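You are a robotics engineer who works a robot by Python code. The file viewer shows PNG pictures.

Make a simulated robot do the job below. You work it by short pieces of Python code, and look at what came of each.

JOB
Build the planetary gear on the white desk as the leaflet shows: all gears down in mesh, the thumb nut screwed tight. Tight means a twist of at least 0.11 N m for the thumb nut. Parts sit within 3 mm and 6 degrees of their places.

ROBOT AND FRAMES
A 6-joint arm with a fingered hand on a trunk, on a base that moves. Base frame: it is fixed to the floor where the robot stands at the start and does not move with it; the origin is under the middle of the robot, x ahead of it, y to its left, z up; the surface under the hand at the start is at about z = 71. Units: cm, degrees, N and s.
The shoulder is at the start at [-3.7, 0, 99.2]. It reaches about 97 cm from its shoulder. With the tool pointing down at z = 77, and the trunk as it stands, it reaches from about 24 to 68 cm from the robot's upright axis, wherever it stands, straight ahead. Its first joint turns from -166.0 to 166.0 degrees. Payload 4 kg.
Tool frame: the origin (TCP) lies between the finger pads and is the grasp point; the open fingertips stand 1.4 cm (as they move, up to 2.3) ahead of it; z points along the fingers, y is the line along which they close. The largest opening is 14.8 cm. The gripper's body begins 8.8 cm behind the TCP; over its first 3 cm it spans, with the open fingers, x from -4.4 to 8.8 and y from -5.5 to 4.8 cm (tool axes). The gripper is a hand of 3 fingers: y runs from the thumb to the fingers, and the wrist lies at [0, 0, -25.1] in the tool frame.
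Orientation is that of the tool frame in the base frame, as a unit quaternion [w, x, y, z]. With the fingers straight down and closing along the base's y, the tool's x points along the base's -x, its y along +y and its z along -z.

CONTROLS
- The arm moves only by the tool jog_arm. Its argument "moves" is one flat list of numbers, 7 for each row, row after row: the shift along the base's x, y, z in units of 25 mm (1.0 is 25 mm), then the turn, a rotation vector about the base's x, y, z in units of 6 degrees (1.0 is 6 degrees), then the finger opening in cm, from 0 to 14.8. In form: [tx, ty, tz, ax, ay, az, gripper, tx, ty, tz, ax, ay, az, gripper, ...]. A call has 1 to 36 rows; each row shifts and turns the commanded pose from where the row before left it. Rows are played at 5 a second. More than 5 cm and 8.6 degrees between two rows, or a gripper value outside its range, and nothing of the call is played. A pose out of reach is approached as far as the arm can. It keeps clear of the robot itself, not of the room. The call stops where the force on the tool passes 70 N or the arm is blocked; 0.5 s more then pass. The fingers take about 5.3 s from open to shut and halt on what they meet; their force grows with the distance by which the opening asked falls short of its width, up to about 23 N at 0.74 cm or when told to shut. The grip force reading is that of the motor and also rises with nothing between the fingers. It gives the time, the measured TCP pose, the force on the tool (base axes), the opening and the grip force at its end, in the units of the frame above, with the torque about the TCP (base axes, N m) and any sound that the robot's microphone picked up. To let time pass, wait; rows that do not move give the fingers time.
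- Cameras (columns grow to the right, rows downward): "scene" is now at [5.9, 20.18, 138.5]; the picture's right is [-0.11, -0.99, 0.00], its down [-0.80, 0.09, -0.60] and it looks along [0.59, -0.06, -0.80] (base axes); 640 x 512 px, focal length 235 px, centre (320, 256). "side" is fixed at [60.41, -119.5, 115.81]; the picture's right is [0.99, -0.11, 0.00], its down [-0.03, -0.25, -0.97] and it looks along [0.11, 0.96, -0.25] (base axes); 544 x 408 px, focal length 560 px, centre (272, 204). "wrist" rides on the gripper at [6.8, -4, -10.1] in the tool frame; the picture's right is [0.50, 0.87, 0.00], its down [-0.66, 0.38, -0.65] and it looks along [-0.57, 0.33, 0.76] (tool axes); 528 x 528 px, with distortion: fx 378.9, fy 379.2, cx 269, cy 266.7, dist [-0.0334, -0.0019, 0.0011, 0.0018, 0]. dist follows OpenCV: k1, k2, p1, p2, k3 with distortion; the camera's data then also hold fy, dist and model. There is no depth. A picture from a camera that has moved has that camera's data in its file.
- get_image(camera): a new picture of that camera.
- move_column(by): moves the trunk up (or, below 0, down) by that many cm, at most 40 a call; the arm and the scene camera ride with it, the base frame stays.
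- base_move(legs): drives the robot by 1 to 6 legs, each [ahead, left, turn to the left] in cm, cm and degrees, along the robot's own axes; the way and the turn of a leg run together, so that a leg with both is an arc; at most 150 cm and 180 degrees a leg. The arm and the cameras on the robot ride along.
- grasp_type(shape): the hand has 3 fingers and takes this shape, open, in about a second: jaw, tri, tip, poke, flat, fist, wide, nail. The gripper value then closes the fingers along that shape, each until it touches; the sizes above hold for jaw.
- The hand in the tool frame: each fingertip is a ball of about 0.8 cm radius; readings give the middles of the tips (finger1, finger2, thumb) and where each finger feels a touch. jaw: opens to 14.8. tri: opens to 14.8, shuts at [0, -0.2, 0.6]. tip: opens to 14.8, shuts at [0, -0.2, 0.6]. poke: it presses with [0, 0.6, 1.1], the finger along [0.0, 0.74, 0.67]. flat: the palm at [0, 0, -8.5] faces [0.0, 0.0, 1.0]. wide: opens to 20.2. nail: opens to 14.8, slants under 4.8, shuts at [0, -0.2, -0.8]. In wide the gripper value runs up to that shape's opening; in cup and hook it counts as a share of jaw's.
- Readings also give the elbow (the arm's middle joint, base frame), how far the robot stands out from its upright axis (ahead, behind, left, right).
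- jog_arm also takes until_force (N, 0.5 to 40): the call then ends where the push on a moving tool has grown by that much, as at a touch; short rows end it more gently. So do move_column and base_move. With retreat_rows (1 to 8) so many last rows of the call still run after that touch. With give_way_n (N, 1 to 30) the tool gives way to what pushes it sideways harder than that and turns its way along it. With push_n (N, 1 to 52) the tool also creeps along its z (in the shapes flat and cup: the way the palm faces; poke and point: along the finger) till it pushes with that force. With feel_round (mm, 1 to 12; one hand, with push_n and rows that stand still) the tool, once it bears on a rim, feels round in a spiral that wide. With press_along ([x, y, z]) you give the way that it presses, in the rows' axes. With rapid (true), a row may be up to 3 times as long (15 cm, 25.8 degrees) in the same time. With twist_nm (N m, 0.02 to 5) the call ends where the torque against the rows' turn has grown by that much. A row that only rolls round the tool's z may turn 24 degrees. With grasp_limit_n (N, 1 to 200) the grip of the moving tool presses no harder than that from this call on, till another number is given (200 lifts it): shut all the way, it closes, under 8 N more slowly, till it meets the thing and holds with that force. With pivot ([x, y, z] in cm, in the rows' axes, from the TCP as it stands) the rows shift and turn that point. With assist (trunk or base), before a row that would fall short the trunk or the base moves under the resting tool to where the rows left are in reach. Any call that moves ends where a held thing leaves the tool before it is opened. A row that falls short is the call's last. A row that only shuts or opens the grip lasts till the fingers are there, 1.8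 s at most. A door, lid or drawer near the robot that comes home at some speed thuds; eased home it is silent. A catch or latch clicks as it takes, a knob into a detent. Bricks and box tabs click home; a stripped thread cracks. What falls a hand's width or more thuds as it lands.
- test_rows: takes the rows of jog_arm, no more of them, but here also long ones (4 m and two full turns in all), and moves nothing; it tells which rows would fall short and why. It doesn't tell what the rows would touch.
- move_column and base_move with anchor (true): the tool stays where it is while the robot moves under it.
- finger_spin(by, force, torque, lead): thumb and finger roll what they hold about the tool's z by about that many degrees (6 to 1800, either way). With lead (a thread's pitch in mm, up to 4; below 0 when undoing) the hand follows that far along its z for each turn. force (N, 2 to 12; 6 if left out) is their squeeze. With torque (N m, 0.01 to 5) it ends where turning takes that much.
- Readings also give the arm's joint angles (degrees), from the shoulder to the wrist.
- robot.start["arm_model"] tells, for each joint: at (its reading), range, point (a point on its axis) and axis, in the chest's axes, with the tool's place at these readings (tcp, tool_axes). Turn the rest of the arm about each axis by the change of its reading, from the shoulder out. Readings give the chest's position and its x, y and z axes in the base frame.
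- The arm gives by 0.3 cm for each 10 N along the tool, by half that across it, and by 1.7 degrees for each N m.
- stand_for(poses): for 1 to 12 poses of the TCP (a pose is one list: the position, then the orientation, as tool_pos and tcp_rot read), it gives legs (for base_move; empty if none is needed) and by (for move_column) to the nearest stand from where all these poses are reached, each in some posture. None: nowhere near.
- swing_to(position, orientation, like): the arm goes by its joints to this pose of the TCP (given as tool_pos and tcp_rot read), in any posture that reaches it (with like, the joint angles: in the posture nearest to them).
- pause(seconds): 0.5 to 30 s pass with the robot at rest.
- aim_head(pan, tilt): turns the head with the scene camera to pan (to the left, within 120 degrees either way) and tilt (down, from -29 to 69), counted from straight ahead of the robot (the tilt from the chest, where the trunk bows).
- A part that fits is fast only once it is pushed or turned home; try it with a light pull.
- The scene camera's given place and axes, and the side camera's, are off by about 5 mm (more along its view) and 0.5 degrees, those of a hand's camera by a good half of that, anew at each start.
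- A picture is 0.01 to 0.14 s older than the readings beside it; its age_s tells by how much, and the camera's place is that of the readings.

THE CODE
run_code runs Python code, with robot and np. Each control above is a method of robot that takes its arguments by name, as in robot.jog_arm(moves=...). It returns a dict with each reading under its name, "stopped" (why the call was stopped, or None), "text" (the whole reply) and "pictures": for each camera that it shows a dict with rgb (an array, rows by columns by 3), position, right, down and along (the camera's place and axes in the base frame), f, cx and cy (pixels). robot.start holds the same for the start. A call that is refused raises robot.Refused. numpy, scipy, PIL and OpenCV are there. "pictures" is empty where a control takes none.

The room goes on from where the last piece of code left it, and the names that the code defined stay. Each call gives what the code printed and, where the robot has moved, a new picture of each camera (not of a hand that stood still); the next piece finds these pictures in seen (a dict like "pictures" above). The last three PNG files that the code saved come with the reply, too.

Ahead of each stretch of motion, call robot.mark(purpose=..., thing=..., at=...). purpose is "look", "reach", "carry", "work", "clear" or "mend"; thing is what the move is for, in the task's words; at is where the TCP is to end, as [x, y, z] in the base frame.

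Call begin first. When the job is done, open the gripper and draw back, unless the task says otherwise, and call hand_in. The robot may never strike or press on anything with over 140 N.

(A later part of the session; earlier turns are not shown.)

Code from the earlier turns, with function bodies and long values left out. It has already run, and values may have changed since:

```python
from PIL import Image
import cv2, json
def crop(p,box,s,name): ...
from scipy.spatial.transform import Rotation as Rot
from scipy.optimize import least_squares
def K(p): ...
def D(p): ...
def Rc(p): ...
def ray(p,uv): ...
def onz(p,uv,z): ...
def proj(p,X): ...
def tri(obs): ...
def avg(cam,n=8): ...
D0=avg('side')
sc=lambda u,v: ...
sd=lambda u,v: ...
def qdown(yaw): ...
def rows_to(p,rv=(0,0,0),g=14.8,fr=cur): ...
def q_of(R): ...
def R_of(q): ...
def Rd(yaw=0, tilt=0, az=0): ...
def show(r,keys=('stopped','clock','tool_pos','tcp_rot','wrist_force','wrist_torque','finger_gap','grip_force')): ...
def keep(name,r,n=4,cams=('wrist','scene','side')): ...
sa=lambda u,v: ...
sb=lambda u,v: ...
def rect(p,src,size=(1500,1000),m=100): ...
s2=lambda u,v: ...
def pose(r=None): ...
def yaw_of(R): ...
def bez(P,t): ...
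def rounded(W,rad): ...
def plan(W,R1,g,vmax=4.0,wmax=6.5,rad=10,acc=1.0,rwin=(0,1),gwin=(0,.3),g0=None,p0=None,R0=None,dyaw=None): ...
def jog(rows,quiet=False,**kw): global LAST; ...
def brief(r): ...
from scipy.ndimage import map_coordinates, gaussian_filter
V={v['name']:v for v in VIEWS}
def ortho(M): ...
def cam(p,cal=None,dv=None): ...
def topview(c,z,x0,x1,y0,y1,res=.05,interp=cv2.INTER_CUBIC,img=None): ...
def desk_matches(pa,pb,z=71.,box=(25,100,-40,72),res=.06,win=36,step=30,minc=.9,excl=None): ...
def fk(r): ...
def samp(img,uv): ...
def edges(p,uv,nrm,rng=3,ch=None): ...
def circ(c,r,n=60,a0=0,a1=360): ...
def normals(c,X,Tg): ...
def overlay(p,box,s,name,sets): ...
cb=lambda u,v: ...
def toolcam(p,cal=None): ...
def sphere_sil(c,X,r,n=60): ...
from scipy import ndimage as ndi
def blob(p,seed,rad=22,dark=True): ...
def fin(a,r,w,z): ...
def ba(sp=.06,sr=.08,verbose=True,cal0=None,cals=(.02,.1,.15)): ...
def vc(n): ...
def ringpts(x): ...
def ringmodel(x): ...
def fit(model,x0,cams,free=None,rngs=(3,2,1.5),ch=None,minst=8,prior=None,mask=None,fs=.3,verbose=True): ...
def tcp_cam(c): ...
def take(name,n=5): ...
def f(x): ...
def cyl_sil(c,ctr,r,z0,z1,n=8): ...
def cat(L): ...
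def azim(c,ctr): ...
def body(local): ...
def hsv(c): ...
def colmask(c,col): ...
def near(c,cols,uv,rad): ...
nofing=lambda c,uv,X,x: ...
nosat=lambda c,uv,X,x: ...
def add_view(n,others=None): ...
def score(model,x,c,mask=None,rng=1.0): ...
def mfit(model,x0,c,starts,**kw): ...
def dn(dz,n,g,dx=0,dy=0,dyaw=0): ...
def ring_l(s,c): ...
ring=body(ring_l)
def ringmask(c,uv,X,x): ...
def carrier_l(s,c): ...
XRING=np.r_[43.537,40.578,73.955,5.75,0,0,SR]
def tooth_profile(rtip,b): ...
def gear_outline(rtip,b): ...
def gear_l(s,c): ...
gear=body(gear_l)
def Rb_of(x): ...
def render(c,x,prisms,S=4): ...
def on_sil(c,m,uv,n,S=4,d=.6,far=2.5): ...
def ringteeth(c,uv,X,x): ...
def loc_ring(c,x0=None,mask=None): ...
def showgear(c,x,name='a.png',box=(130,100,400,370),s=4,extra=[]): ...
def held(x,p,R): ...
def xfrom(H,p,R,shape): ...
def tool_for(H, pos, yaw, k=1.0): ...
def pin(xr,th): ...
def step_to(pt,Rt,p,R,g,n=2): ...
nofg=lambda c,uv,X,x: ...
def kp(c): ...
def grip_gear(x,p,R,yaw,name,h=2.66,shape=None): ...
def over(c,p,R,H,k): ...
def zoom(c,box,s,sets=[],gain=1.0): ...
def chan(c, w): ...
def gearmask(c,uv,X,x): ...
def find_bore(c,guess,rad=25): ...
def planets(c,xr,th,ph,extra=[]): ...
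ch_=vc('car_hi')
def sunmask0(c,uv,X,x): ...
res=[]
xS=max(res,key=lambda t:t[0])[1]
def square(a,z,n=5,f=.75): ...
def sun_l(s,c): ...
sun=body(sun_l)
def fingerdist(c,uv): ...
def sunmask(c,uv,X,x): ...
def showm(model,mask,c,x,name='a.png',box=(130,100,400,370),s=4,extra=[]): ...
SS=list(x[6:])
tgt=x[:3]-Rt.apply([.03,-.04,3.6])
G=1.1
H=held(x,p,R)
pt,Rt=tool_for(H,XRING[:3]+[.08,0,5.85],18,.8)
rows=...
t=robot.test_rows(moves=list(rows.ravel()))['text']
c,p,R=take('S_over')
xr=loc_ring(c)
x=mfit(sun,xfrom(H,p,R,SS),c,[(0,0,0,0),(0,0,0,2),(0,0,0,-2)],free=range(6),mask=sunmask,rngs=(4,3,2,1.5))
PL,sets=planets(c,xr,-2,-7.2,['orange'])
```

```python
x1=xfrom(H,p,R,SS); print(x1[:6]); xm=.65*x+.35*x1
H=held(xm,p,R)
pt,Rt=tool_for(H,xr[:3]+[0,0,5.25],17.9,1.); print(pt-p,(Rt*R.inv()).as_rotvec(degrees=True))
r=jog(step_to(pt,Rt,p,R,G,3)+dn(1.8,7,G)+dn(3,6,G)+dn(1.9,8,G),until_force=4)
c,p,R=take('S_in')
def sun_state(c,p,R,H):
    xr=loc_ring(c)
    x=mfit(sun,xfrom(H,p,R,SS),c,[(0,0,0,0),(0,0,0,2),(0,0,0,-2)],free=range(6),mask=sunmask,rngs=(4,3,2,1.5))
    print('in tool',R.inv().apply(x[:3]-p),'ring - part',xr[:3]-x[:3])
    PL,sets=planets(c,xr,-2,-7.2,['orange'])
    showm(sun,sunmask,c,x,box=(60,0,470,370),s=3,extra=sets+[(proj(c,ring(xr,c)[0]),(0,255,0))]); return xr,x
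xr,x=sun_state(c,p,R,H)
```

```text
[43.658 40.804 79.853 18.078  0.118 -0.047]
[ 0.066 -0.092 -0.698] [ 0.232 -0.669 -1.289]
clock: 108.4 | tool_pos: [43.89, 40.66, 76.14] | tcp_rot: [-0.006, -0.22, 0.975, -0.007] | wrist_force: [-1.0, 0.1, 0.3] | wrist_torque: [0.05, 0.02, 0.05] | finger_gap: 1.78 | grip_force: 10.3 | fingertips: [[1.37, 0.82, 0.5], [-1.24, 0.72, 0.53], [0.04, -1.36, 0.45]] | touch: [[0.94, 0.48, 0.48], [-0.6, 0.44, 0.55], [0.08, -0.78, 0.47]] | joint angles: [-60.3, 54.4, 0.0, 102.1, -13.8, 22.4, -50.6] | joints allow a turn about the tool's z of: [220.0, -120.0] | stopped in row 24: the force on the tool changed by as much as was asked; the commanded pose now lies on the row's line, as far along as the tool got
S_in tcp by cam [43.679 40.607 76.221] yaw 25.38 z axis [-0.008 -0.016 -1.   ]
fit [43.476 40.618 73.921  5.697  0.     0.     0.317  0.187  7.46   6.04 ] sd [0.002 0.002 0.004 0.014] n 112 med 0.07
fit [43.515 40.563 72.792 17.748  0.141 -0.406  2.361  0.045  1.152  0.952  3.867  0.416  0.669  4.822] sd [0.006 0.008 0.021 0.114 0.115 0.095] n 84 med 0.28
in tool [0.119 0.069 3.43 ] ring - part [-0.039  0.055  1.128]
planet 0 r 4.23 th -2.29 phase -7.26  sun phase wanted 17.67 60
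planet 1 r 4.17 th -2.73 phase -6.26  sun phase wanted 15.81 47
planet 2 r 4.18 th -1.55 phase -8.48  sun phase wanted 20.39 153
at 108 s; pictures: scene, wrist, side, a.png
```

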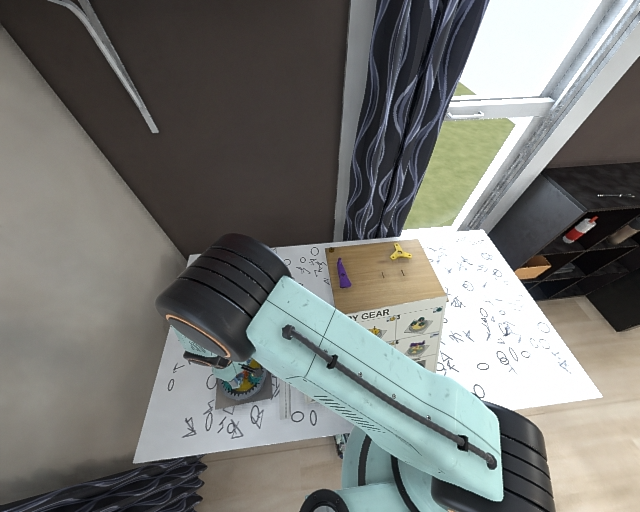

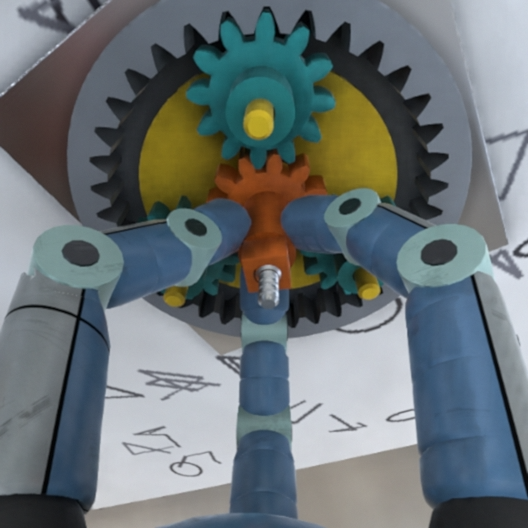

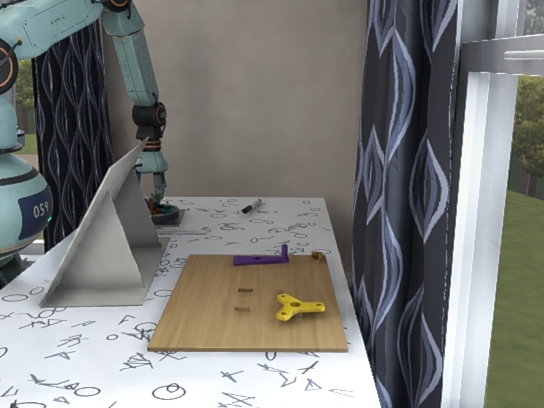

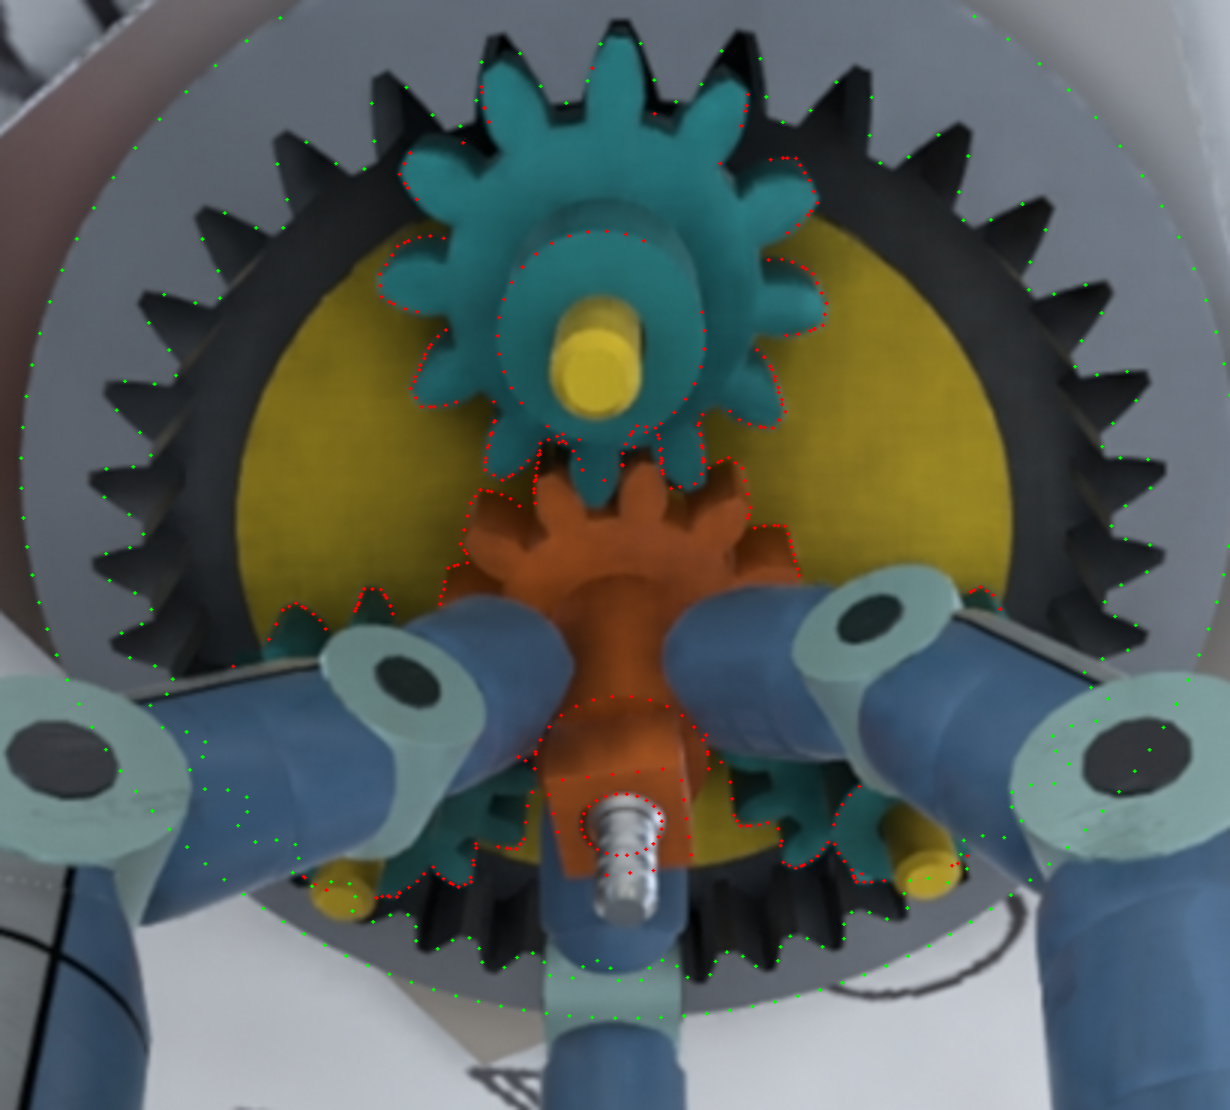

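```python
robot.mark(purpose='work',thing='orange sun gear',at=list(p))
jog(dn(0,2,G,dyaw=-7),quiet=True)
robot.mark(purpose='clear',thing='orange sun gear',at=[43.7,40.6,83.5])
R=Rot.from_euler('z',-7,degrees=True)*R
rows,Pn=plan([p+[0,0,7.3]],Rd(yaw_of(R)),3.4,vmax=3,acc=.7,p0=p,R0=R)
r=jog(np.vstack([[0,0,0,0,0,0,3.4],rows]))
c,p,R=take('S_rel')
xr=loc_ring(c)
xs=mfit(sun,np.r_[xr[:3]-[0,0,1.2],11,0,0,SS],c,[(0,0,0,0),(0,0,0,3),(0,0,0,-3)],free=range(4),mask=sunmask,rngs=(3,2,1.5)); print(xr[:3]-xs[:3])
PL,sets=planets(c,xr,-3.5,-5.5,['orange'])
showm(sun,sunmask,c,xs,box=(100,0,430,280),s=3.5,extra=sets)
cC=vc('C_pre'); cB=vc('B_pre'); cG=vc('C_grip')
hR=tri([(cC,(338,410)),(cB,(16,177)),(cG,(332,443))]); print(hR)
zt=hR[0][2]
print(onz(cC,(230,406),zt),onz(cG,(218,437),zt),[onz(D0,sd(*u),zt+.15) for u in [(765,581),(768,666),(943,624),(826,622)]])
crop(V['S_rel']['side'],(265,280,335,330),14,'b.png')
Image.fromarray(np.hstack([zoom(cB,(0,120,90,240),5),zoom(cC,(200,350,370,470),5)])).save('c.png')
```

```text
clock: 111.8 | tool_pos: [43.86, 40.58, 83.28] | tcp_rot: [0.0, -0.16, 0.987, -0.004] | wrist_force: [-0.1, -0.7, -0.4] | wrist_torque: [0.0, 0.01, 0.0] | finger_gap: 3.4 | grip_force: 0.1 | fingertips: [[2.29, 1.28, 0.63], [-2.24, 1.3, 0.55], [-0.01, -2.55, 0.57]] | joint angles: [-61.0, 44.8, 0.0, 105.9, -11.8, 27.2, -45.1] | joints allow a turn about the tool's z of: [220.0, -120.0]
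S_rel tcp by cam [43.778 40.625 83.39 ] yaw 18.33 z axis [ 0.003 -0.006 -1.   ]
fit [43.468 40.58  74.009  5.727  0.     0.     0.317  0.187  7.46   6.04 ] sd [0.003 0.003 0.009 0.018] n 111 med 0.07
fit [43.493 40.574 72.895 12.362  0.     0.     2.361  0.045  1.152  0.952  3.867  0.416  0.669  4.822] sd [0.006 0.006 0.02  0.061] n 198 med 0.23
[-0.026  0.006  1.114]
planet 0 r 4.25 th -3.30 phase -5.63  sun phase wanted 14.03 91
planet 1 r 4.20 th -3.58 phase -4.40  sun phase wanted 12.24 112
planet 2 r 4.22 th -2.95 phase -6.07  sun phase wanted 15.18 193
(array([ 73.009, -24.327,  73.775]), [array([ 0. , -1.3]), array([-0.4,  0.7]), array([0.2, 0.9])])
[ 72.326 -31.642  73.775] [ 72.014 -31.646  73.775] [array([ 72.883, -24.817,  73.925]), array([ 72.065, -31.921,  73.925]), array([ 78.668, -29.225,  73.925]), array([ 74.574, -28.6  ,  73.925])]
at 112 s; pictures: scene, wrist, side, a.png, b.png, c.png
```

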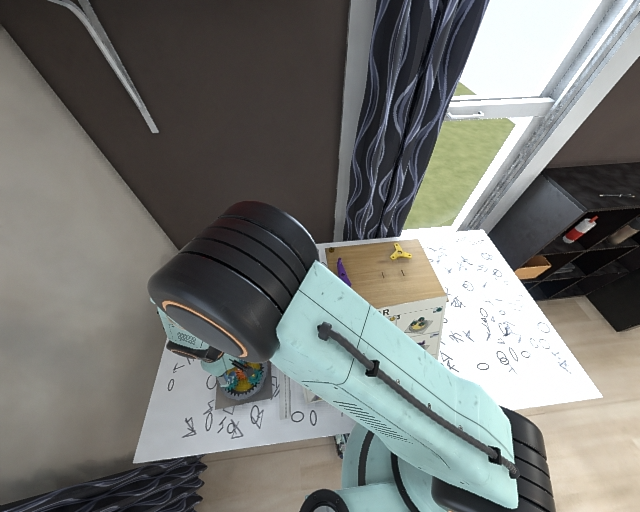

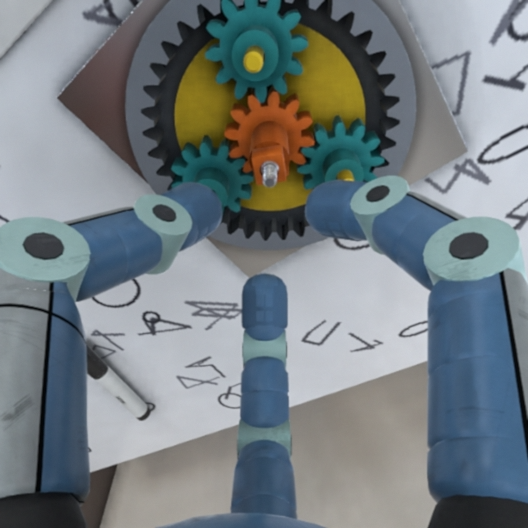

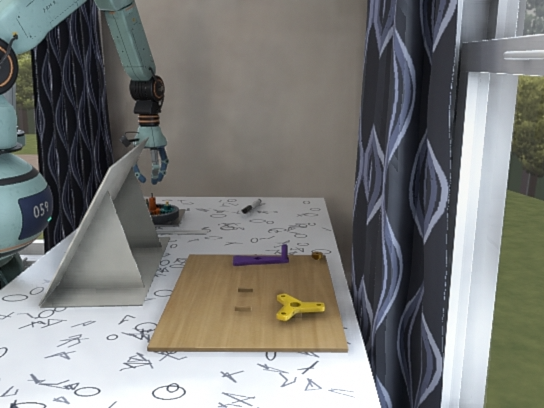

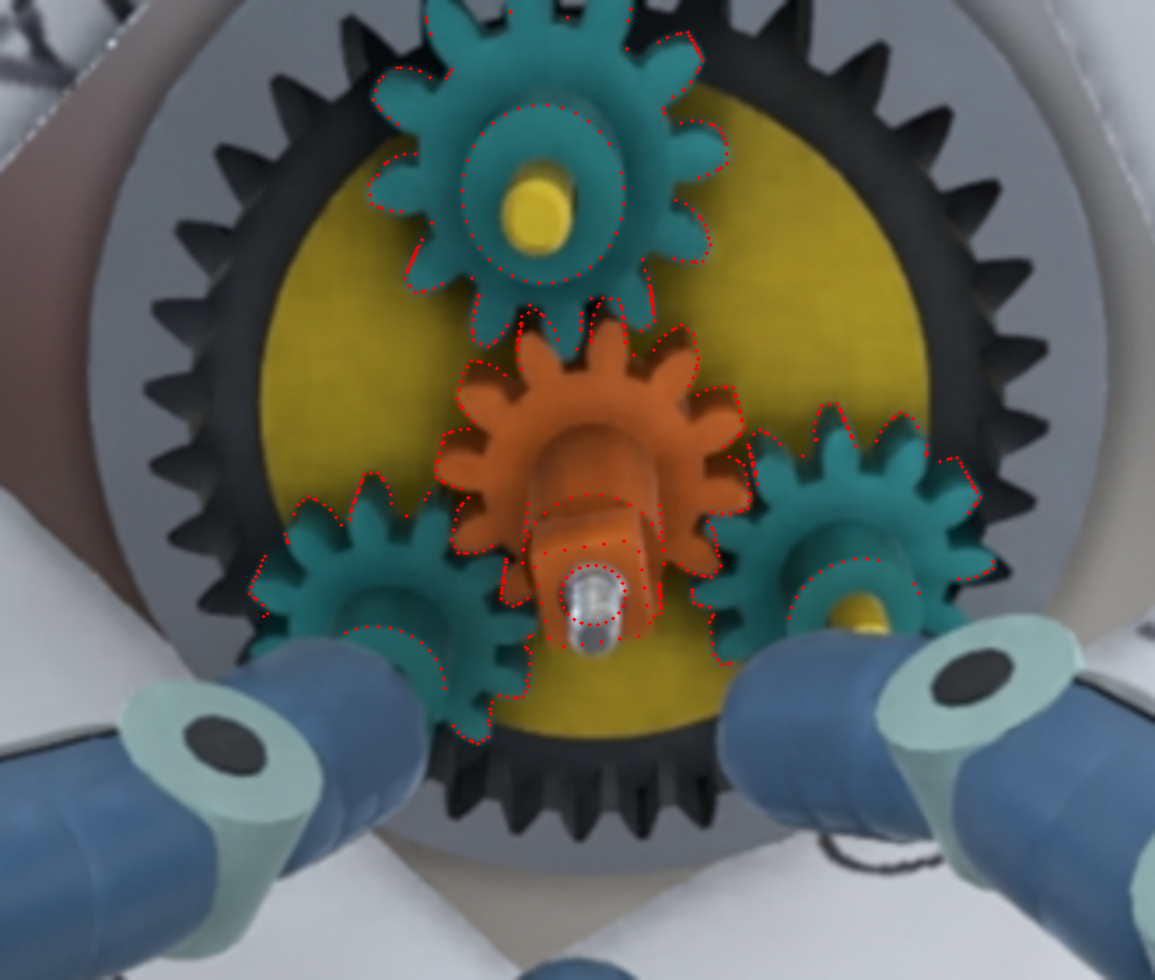

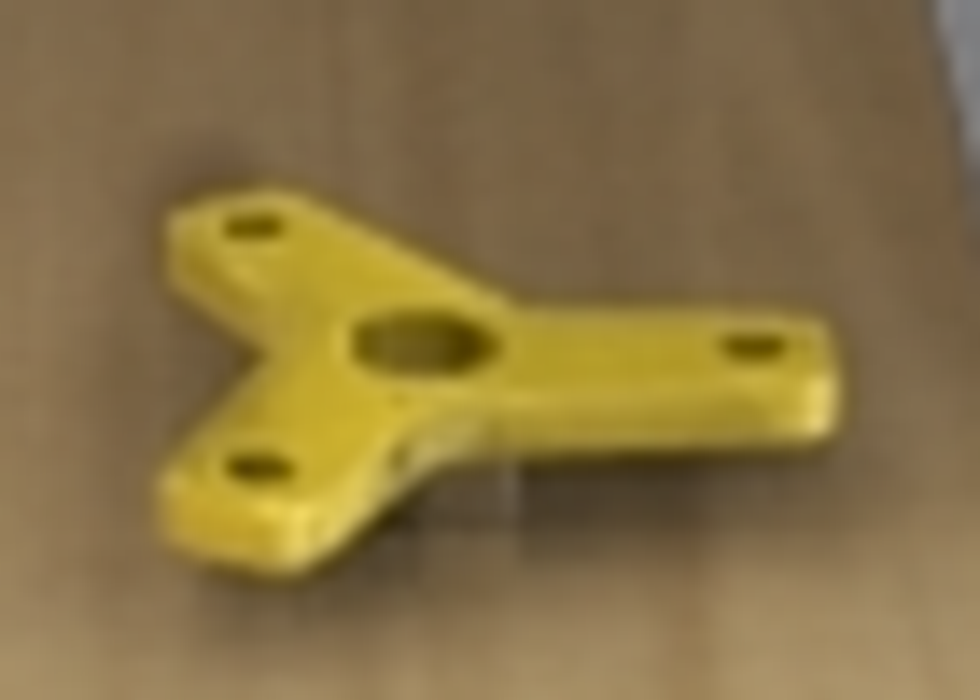

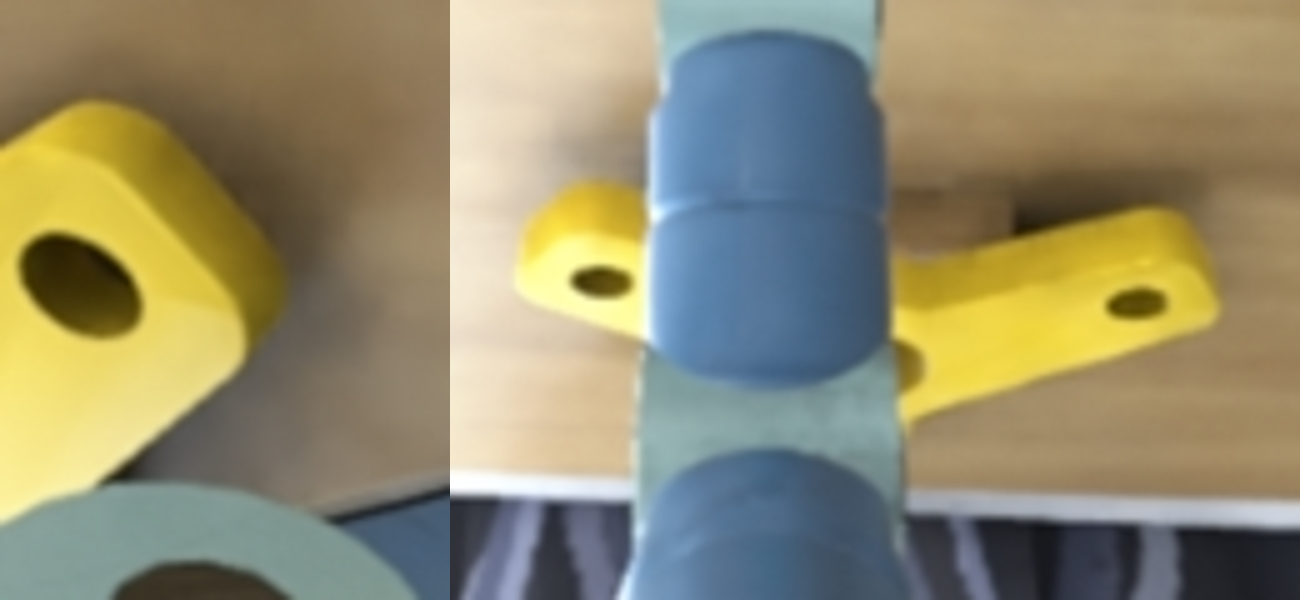

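```python
robot.mark(purpose='reach',thing='yellow three-armed carrier cap',at=[74.69,-28.21,73.9])
rows,Pn=plan([(65,39,87),(74.69,-28.21,84.5),(74.69,-28.21,77)],Rd(23.7),4.8,vmax=4.2,acc=.9,rad=[18,6],p0=p,R0=R)
t=robot.test_rows(moves=list(rows.ravel())+[0,0,-1.3,0,0,0,4.8])['text']; print(len(rows),t); assert t.startswith('every')
r=jog(rows); c,p,R=take('P_pre')
crop(c,(110,40,420,340),3.6,'a.png')
```

```text
27 every row is in reach
fingertips at the last pose, as now bent (base frame): [[72.1, -27.9, 73.3], [76.2, -26.1, 73.3], [75.7, -30.5, 73.3]]
clock: 117.6 | tool_pos: [74.77, -28.13, 77.24] | tcp_rot: [-0.002, -0.205, 0.979, 0.002] | wrist_force: [0.3, -0.1, 0.4] | wrist_torque: [-0.01, 0.03, 0.03] | finger_gap: 4.74 | grip_force: 0.0 | fingertips: [[2.83, 1.58, 0.66], [-2.73, 1.59, 0.6], [0.02, -3.17, 0.56]] | joint angles: [17.8, 71.3, 0.0, 50.5, 2.2, 53.1, -140.7] | joints allow a turn about the tool's z of: [310.0, -30.0]
P_pre tcp by cam [ 74.586 -28.269  77.167] yaw 23.46 z axis [-0.006  0.005 -1.   ]
at 118 s; pictures: scene, wrist, side, a.png
```

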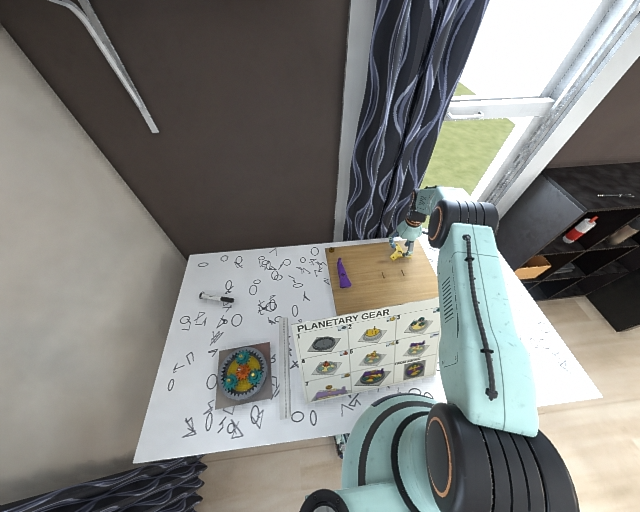

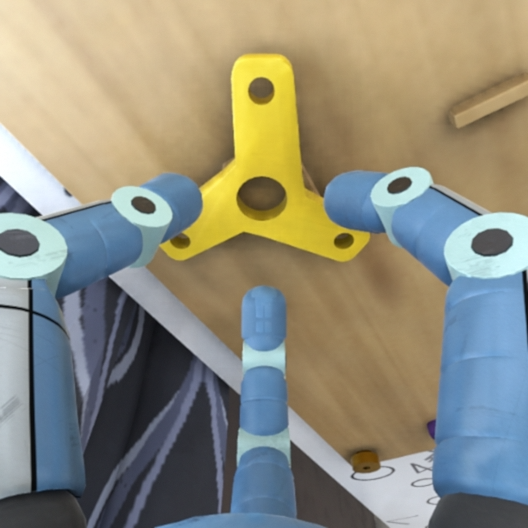

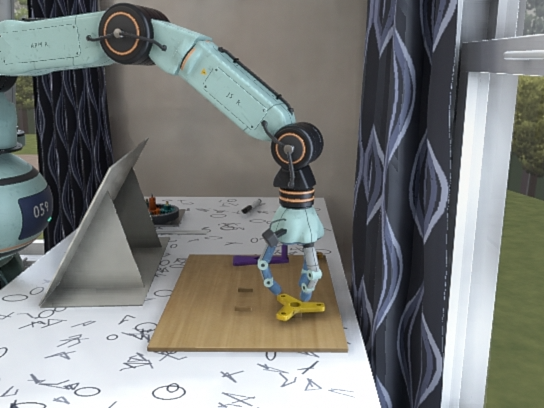

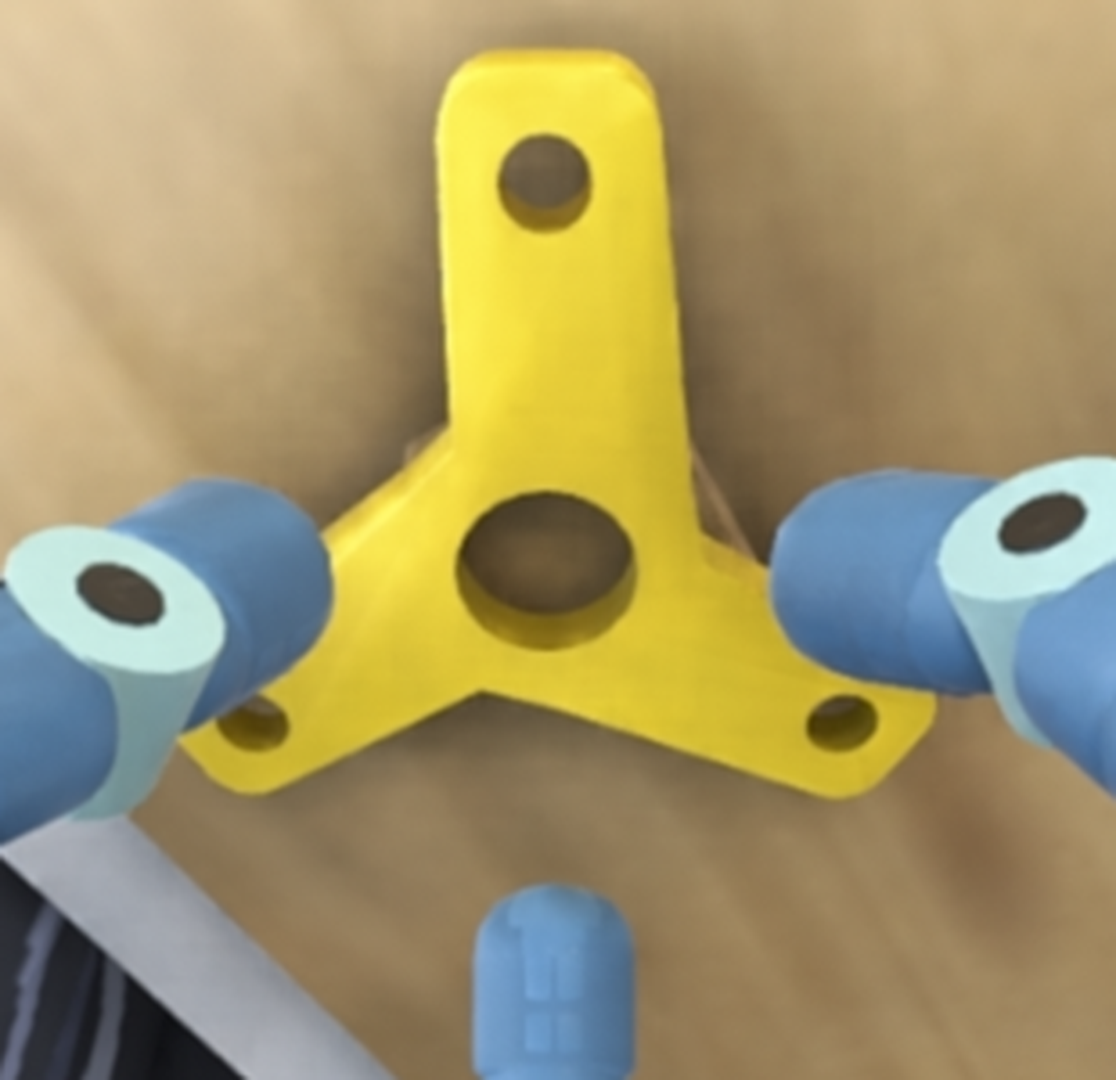

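```python
def holes_l(s,c):
    return cat([circ((0,0,0),s[0],36)]+[circ((4.2*np.cos(k*2*np.pi/3),4.2*np.sin(k*2*np.pi/3),0),s[1],20) for k in range(3)])
holes=body(holes_l)
fm=lambda c,uv,X,x:fingerdist(c,uv)>3.5
pp=lambda u,v:(110+u/3.6-.5,40+v/3.6-.5)
obs=np.array([pp(547,570),pp(253,722),pp(842,722),pp(545,183)])
def f(x):
    a=np.radians(x[3]+np.array([0,120,240])); return (proj(c,np.vstack([x[:3],x[:3]+np.c_[4.2*np.cos(a),4.2*np.sin(a),0*a]]))-obs).ravel()
x0=least_squares(f,[74.7,-28.2,73.8,-6]).x; print(x0)
xP,O=fit(holes,np.r_[x0,0,0,1.0,.43],[c],free=[0,1,2,3,6,7],mask=fm,rngs=(3,2,1.2))
fit(holes,xP,[c],mask=fm,rngs=(1.2,))
im,_=topview(c,xP[2],xP[0]-6,xP[0]+6,xP[1]-6,xP[1]+6,.012)
for k in range(-6,7):
    q=int((6+k)/.012); cv2.line(im,(q,0),(q,999),(90,90,90),1); cv2.line(im,(0,q),(999,q),(90,90,90),1)
Image.fromarray(im).save('a.png')
```

```text
[ 74.623 -28.343  73.726  -7.122]
fit [ 74.631 -28.336  73.763  -7.133   0.      0.      1.03    0.443] sd [0.003 0.004 0.009 0.039 0.002 0.002] n 90 med 0.09
fit [ 74.631 -28.337  73.766  -7.11    0.058   0.152   1.03    0.443] sd [0.006 0.008 0.018 0.041 0.18  0.147 0.002 0.002] n 90 med 0.07
at 118 s; pictures: a.png
```

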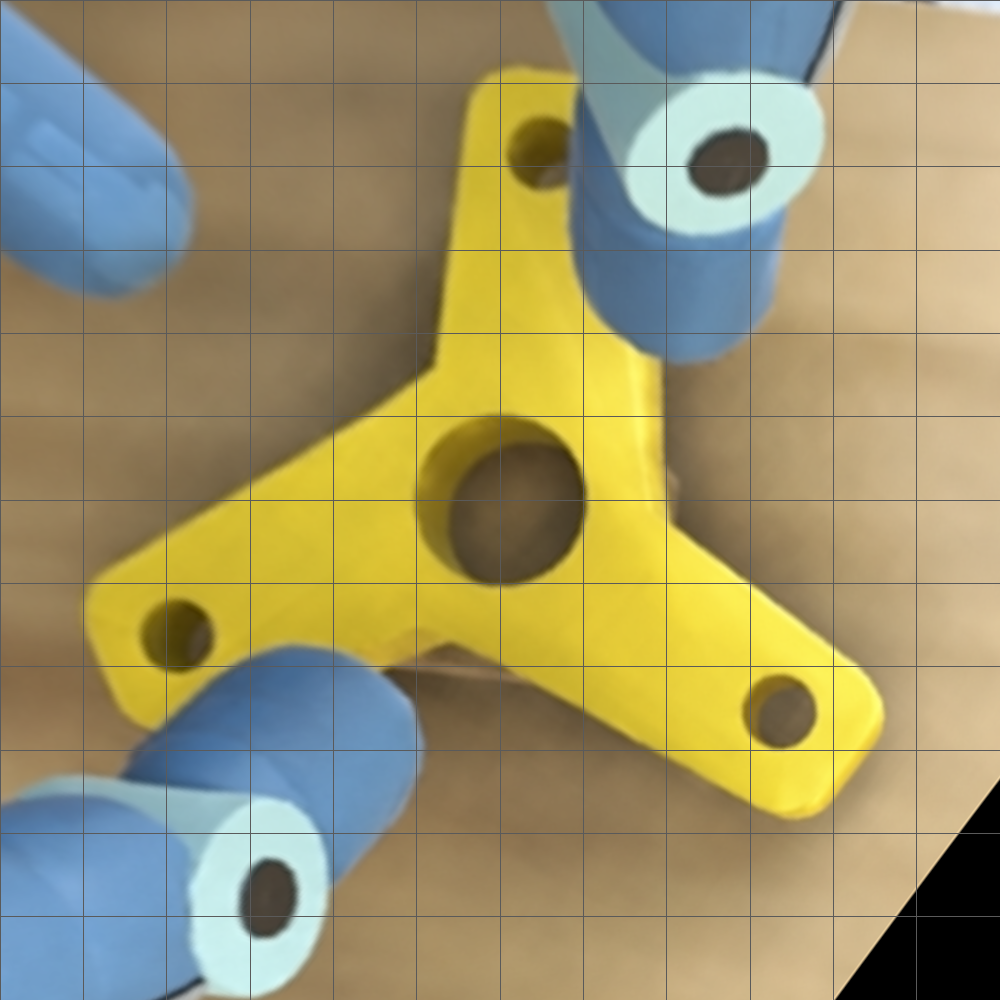

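```python
SP=list(xP[6:])
Rt=Rd(5.5); tgt=xP[:3]+[0,0,.04]
rows,Pn=plan([tgt+[0,0,1.5],tgt],Rt,4.8,vmax=1.5,acc=.4,rad=.7,p0=p,R0=R,rwin=(0,.55),wmax=7.5); G=2.7; print(len(rows))
r=jog(np.vstack([rows,[[0,0,0,0,0,0,G]]*2]),grasp_limit_n=12); c,p,R=take('P_grip')
x=mfit(holes,np.r_[p+R.apply([0,0,0]),xP[3:]],c,[(f_,e,0,d) for d in (-2,0,2) for e in (-.12,0,.12) for f_ in (-.12,0,.12)],free=range(6),mask=fm,rngs=(5,3,2,1.5))
print('in tool',R.inv().apply(x[:3]-p)); showm(holes,fm,c,x,box=(100,30,430,360),s=3.3)
```

```text
9
clock: 120.8 | tool_pos: [74.77, -28.24, 73.92] | tcp_rot: [0.0, -0.052, 0.999, -0.004] | wrist_force: [-2.1, 0.5, 0.1] | mean force: [-1.94, 0.64, 0.37] | wrist_torque: [0.01, 0.05, -0.01] | finger_gap: 3.3 | grip_force: 11.8 | fingertips: [[2.23, 1.36, 0.57], [-2.0, 1.21, 0.47], [0.0, -2.22, 0.51]] | touch: [[1.78, 1.0, 0.55], [-1.61, 0.73, 0.52], [0.06, -1.67, 0.56]] | joint angles: [17.6, 75.7, 0.0, 46.9, 1.8, 51.9, -122.9] | joints allow a turn about the tool's z of: [290.0, -50.0]
P_grip tcp by cam [ 74.746 -28.202  73.729] yaw 6.06 z axis [-0.001 -0.005 -1.   ]
fit [ 74.58  -28.046  73.771 -11.137  -0.399  -1.603   1.03    0.443] sd [0.006 0.004 0.01  0.037 0.118 0.094] n 96 med 0.09
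in tool [ 0.148  0.173 -0.042]
at 121 s; pictures: scene, wrist, side, a.png
```

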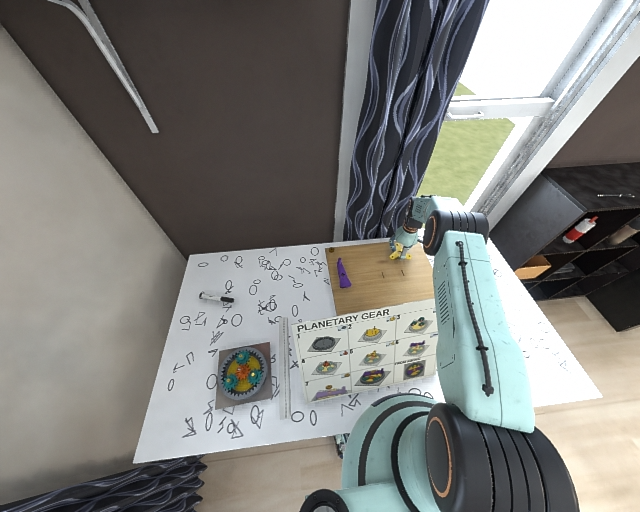

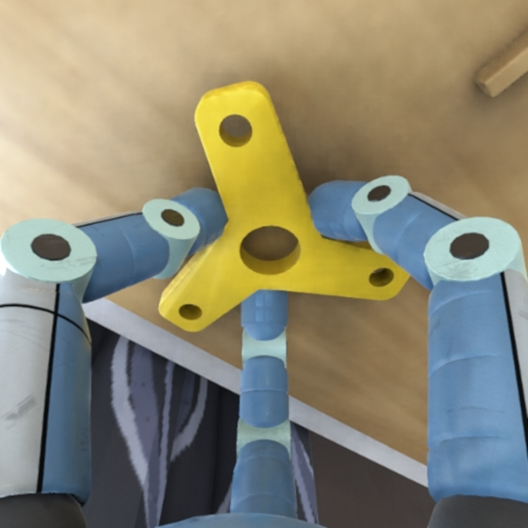

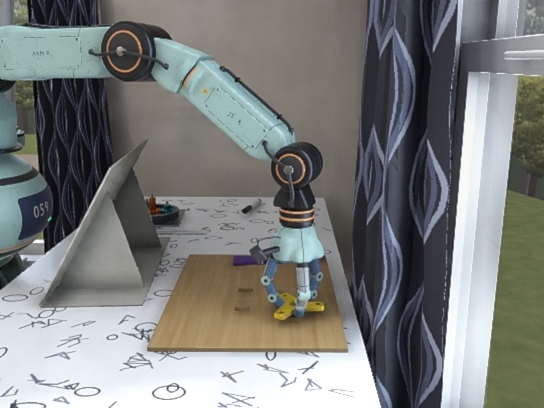

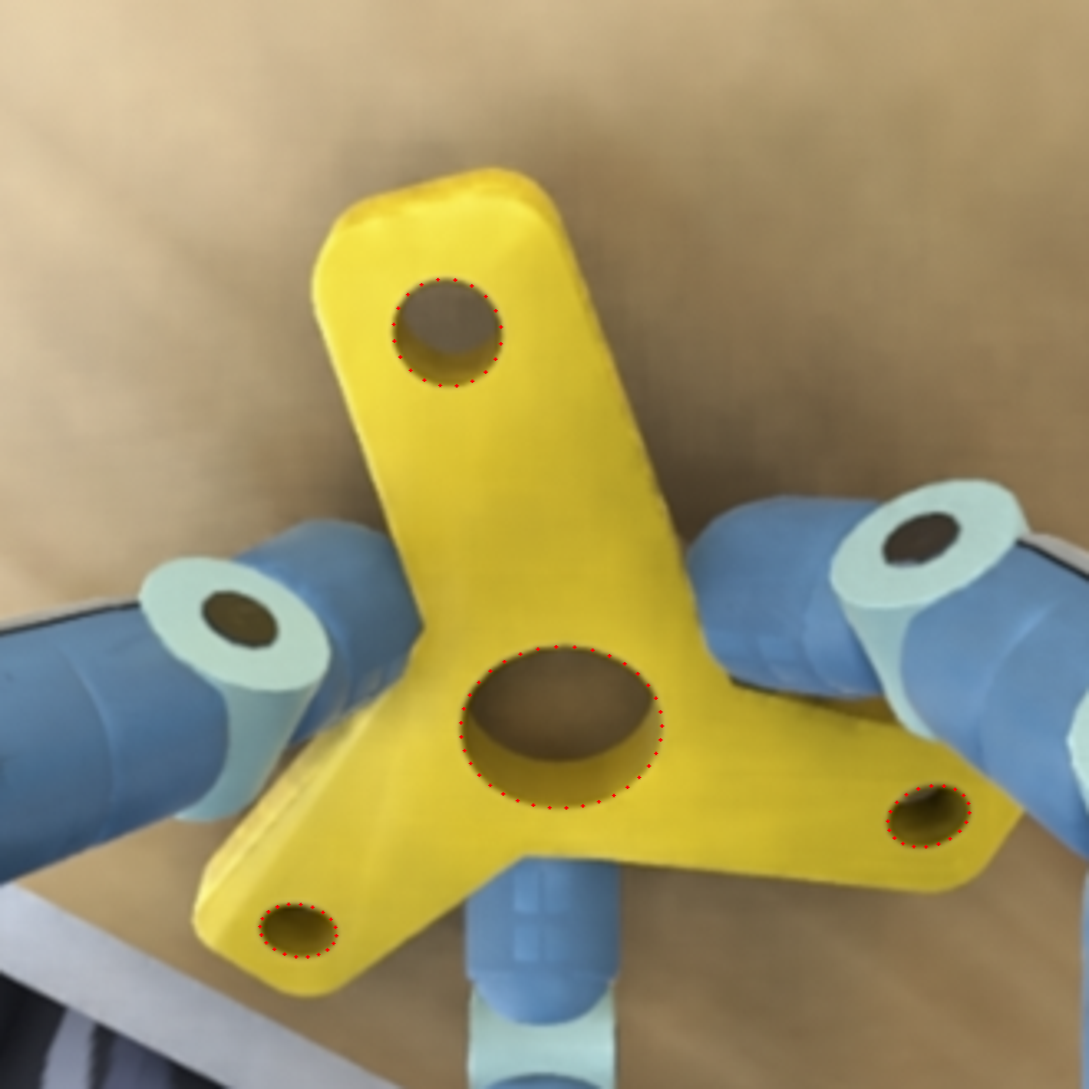

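```python
H=held(x,p,R); TH=-3.15
pt,Rt=tool_for(H,XRING[:3]+[.05,0,6.6],TH,.5)
robot.mark(purpose='carry',thing='yellow three-armed carrier cap',at=list(pt-[0,0,4.2]))
rows,Pn=plan([(p[0]-.1,p[1],84.5),(65,38,85.5),(pt[0],pt[1],85),pt],Rt,G,vmax=4,acc=.6,rad=[4.5,16,3],p0=p,R0=R,rwin=(.1,.9))
t=robot.test_rows(moves=list(rows.ravel()))['text']; print(len(rows),pt,yaw_of(Rt),t); assert t.startswith('every')
r=jog(rows); c,p,R=take('P_over')
def pins_l(s,c):
    L=[]
    for k in range(3):
        q=4.2*np.array([np.cos(k*2*np.pi/3),np.sin(k*2*np.pi/3),0]); b=azim(c,q)
        L+=[cyl_sil(c,q,.406,2.8,3.5,4),circ(q+[0,0,3.715-.13],.406,14,b+80,b+280)]
    return cat(L)
pins=body(pins_l)
xr=loc_ring(c)
x=mfit(holes,xfrom(H,p,R,SP),c,[(f_,e,0,d) for d in (-2,0,2) for e in (-.12,0,.12) for f_ in (-.12,0,.12)],free=range(6),mask=fm,rngs=(5,3,2,1.5))
print('in tool',R.inv().apply(x[:3]-p),'ring - part',xr[:3]-x[:3])
showm(holes,fm,c,x,box=(100,0,430,360),s=3.3,extra=[(proj(c,ring(xr,c)[0]),(0,255,0)),(proj(c,pins(np.r_[xr[:3]-[0,0,1.2],TH,0,0],c)[0]),(0,0,255))])
```

```text
32 [43.772 40.447 80.51 ] 14.044316003759917 every row is in reach
fingertips at the last pose, as now bent (base frame): [[41.3, 41.1, 80.0], [45.4, 42.0, 80.0], [44.3, 38.2, 80.1]]
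clock: 127.7 | tool_pos: [43.59, 40.35, 80.49] | tcp_rot: [-0.005, -0.118, 0.993, 0.001] | wrist_force: [-0.8, -0.5, 0.4] | wrist_torque: [-0.02, 0.02, -0.01] | finger_gap: 3.3 | grip_force: 12.0 | fingertips: [[2.14, 1.17, 0.53], [-2.03, 1.08, 0.48], [0.0, -2.22, 0.51]] | touch: [[1.67, 0.86, 0.5], [-1.64, 0.7, 0.52], [0.03, -1.62, 0.44]] | joint angles: [-60.2, 48.3, 0.0, 105.4, -11.0, 24.2, -41.6] | joints allow a turn about the tool's z of: [210.0, -130.0]
P_over tcp by cam [43.701 40.424 80.522] yaw 13.62 z axis [-0.011  0.002 -1.   ]
fit [43.549 40.651 73.988  5.762  0.     0.     0.317  0.187  7.46   6.04 ] sd [0.003 0.003 0.008 0.022] n 83 med 0.07
fit [43.6   40.487 80.578 -2.972  0.098  0.683  1.03   0.443] sd [0.005 0.005 0.01  0.041 0.125 0.079] n 94 med 0.09
in tool [ 0.084  0.085 -0.055] ring - part [-0.051  0.164 -6.591]
at 128 s; pictures: scene, wrist, side, a.png
```

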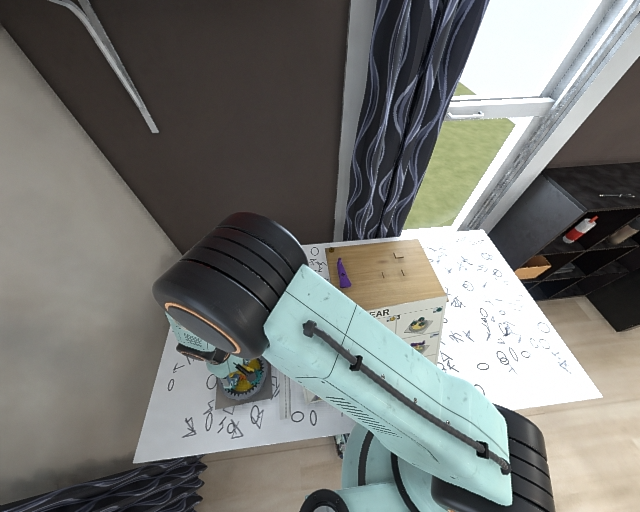

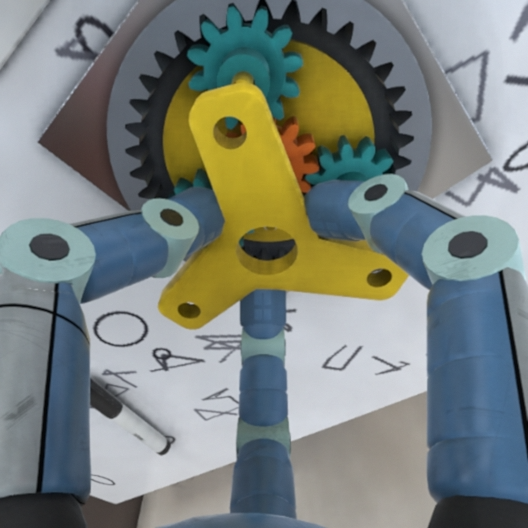

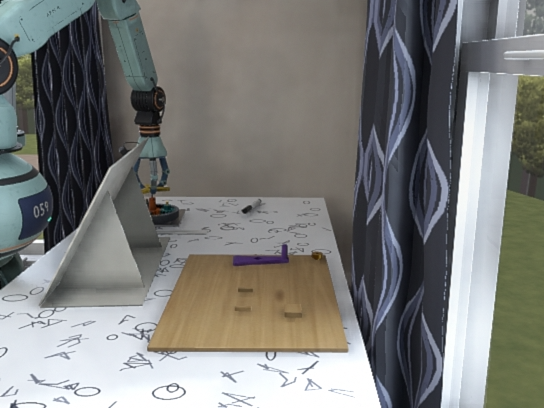

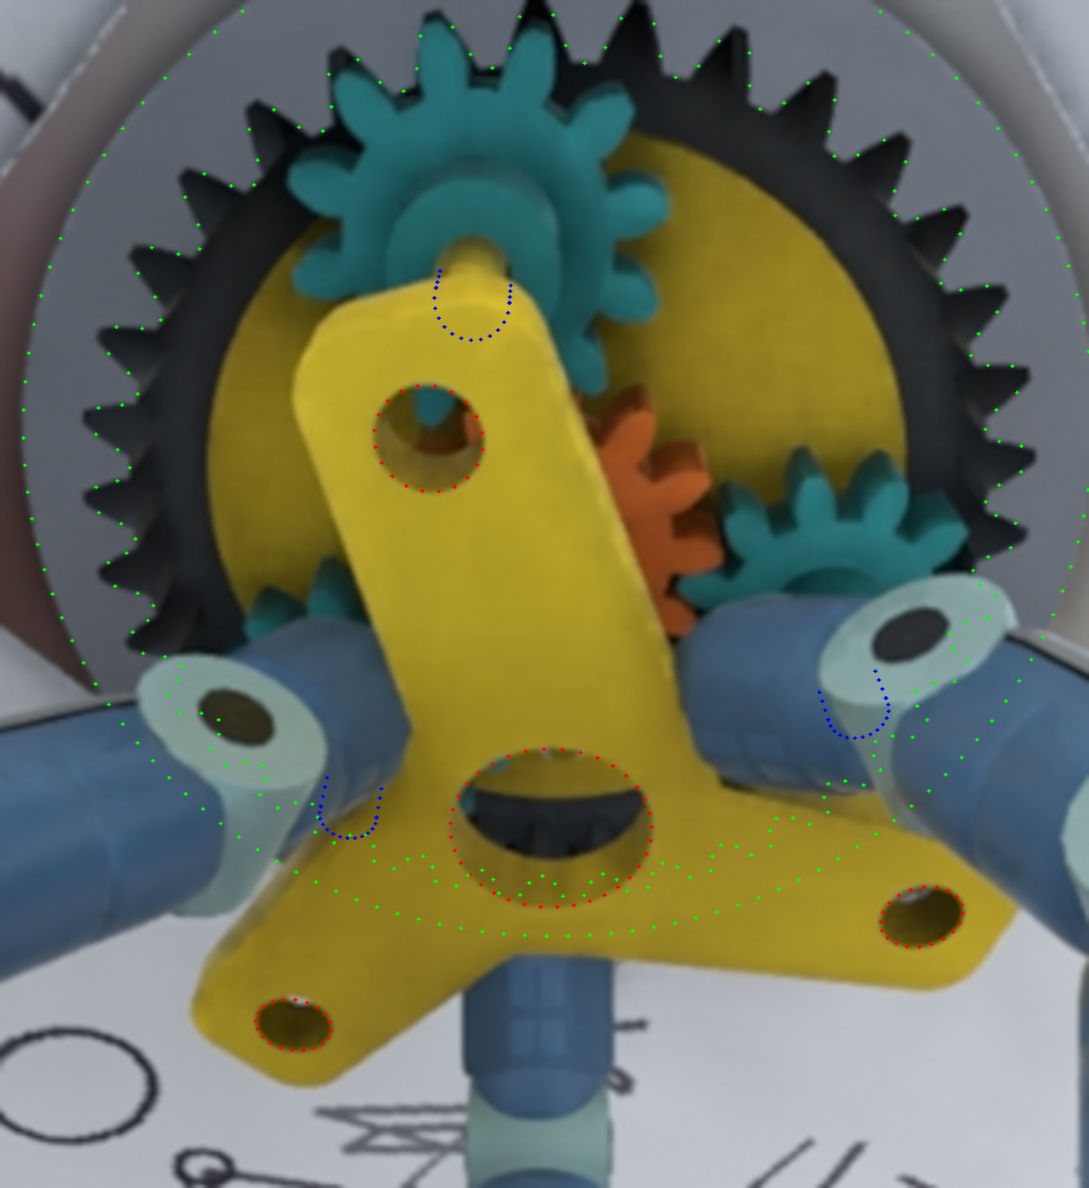

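```python
cS=vc('S_rel'); xrS=loc_ring(cS)
def pm2(c,uv,X,x): ok=fm(c,uv,X,x); ok[:44]=False; return ok
xp_,O=fit(pins,np.r_[xrS[:3]-[0,0,1.2],-3.15,0,0],[cS],free=[3],mask=pm2); print('pin angle to ring',xp_[3]-xrS[3]+5.75)
TH=.5*(xp_[3]-xrS[3]+5.75)+.5*(-3.28)
H=held(x,p,R)
pt,Rt=tool_for(H,xr[:3]+[.015,-.01,5.0],TH,1.); print(pt-p,(Rt*R.inv()).as_rotvec(degrees=True))
r=jog(step_to(pt,Rt,p,R,G,4)); c,p,R=take('P_over2')
def cap_state(c,p,R,H):
    xr=loc_ring(c)
    x=mfit(holes,xfrom(H,p,R,SP),c,[(0,0,0,0)],free=range(6),mask=fm,rngs=(4,3,2,1.5))
    print('in tool',R.inv().apply(x[:3]-p),'ring - part',xr[:3]-x[:3])
    showm(holes,fm,c,x,box=(100,0,430,360),s=3.3,extra=[(proj(c,ring(xr,c)[0]),(0,255,0)),(proj(c,pins(np.r_[xr[:3]-[0,0,1.2],TH,0,0],c)[0]),(0,0,255))]); return xr,x
xr,x=cap_state(c,p,R,H); print(TH)
```

```text
fit [43.468 40.58  74.009  5.727  0.     0.     0.317  0.187  7.46   6.04 ] sd [0.003 0.003 0.009 0.018] n 111 med 0.07
fit [43.468 40.58  72.809 -2.307  0.     0.   ] sd [0.051] n 22 med 0.15
pin angle to ring -2.2835770518690346
[-0.035  0.154 -1.589] [-0.097 -0.683  0.191]
clock: 128.8 | tool_pos: [43.7, 40.45, 78.93] | tcp_rot: [-0.002, -0.122, 0.993, -0.001] | wrist_force: [0.0, -0.4, 0.7] | wrist_torque: [0.0, 0.0, 0.01] | finger_gap: 3.3 | grip_force: 12.0 | fingertips: [[2.08, 1.2, 0.52], [-2.03, 1.08, 0.48], [0.0, -2.22, 0.51]] | touch: [[1.71, 0.96, 0.52], [-1.67, 0.66, 0.52], [0.0, -1.76, 0.42]] | joint angles: [-60.4, 50.5, 0.0, 104.6, -12.9, 22.8, -40.1] | joints allow a turn about the tool's z of: [210.0, -130.0]
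P_over2 tcp by cam [43.728 40.426 78.89 ] yaw 14.00 z axis [-0.002 -0.002 -1.   ]
fit [43.597 40.512 73.896  5.654  0.     0.     0.317  0.187  7.46   6.04 ] sd [0.003 0.003 0.007 0.02 ] n 82 med 0.07
fit [43.642 40.487 78.944 -3.354 -0.091  0.195  1.03   0.443] sd [0.005 0.005 0.01  0.037 0.121 0.08 ] n 94 med 0.08
in tool [ 0.069  0.08  -0.055] ring - part [-0.045  0.025 -5.049]
-2.781788525934517
at 129 s; pictures: scene, wrist, side, a.png
```

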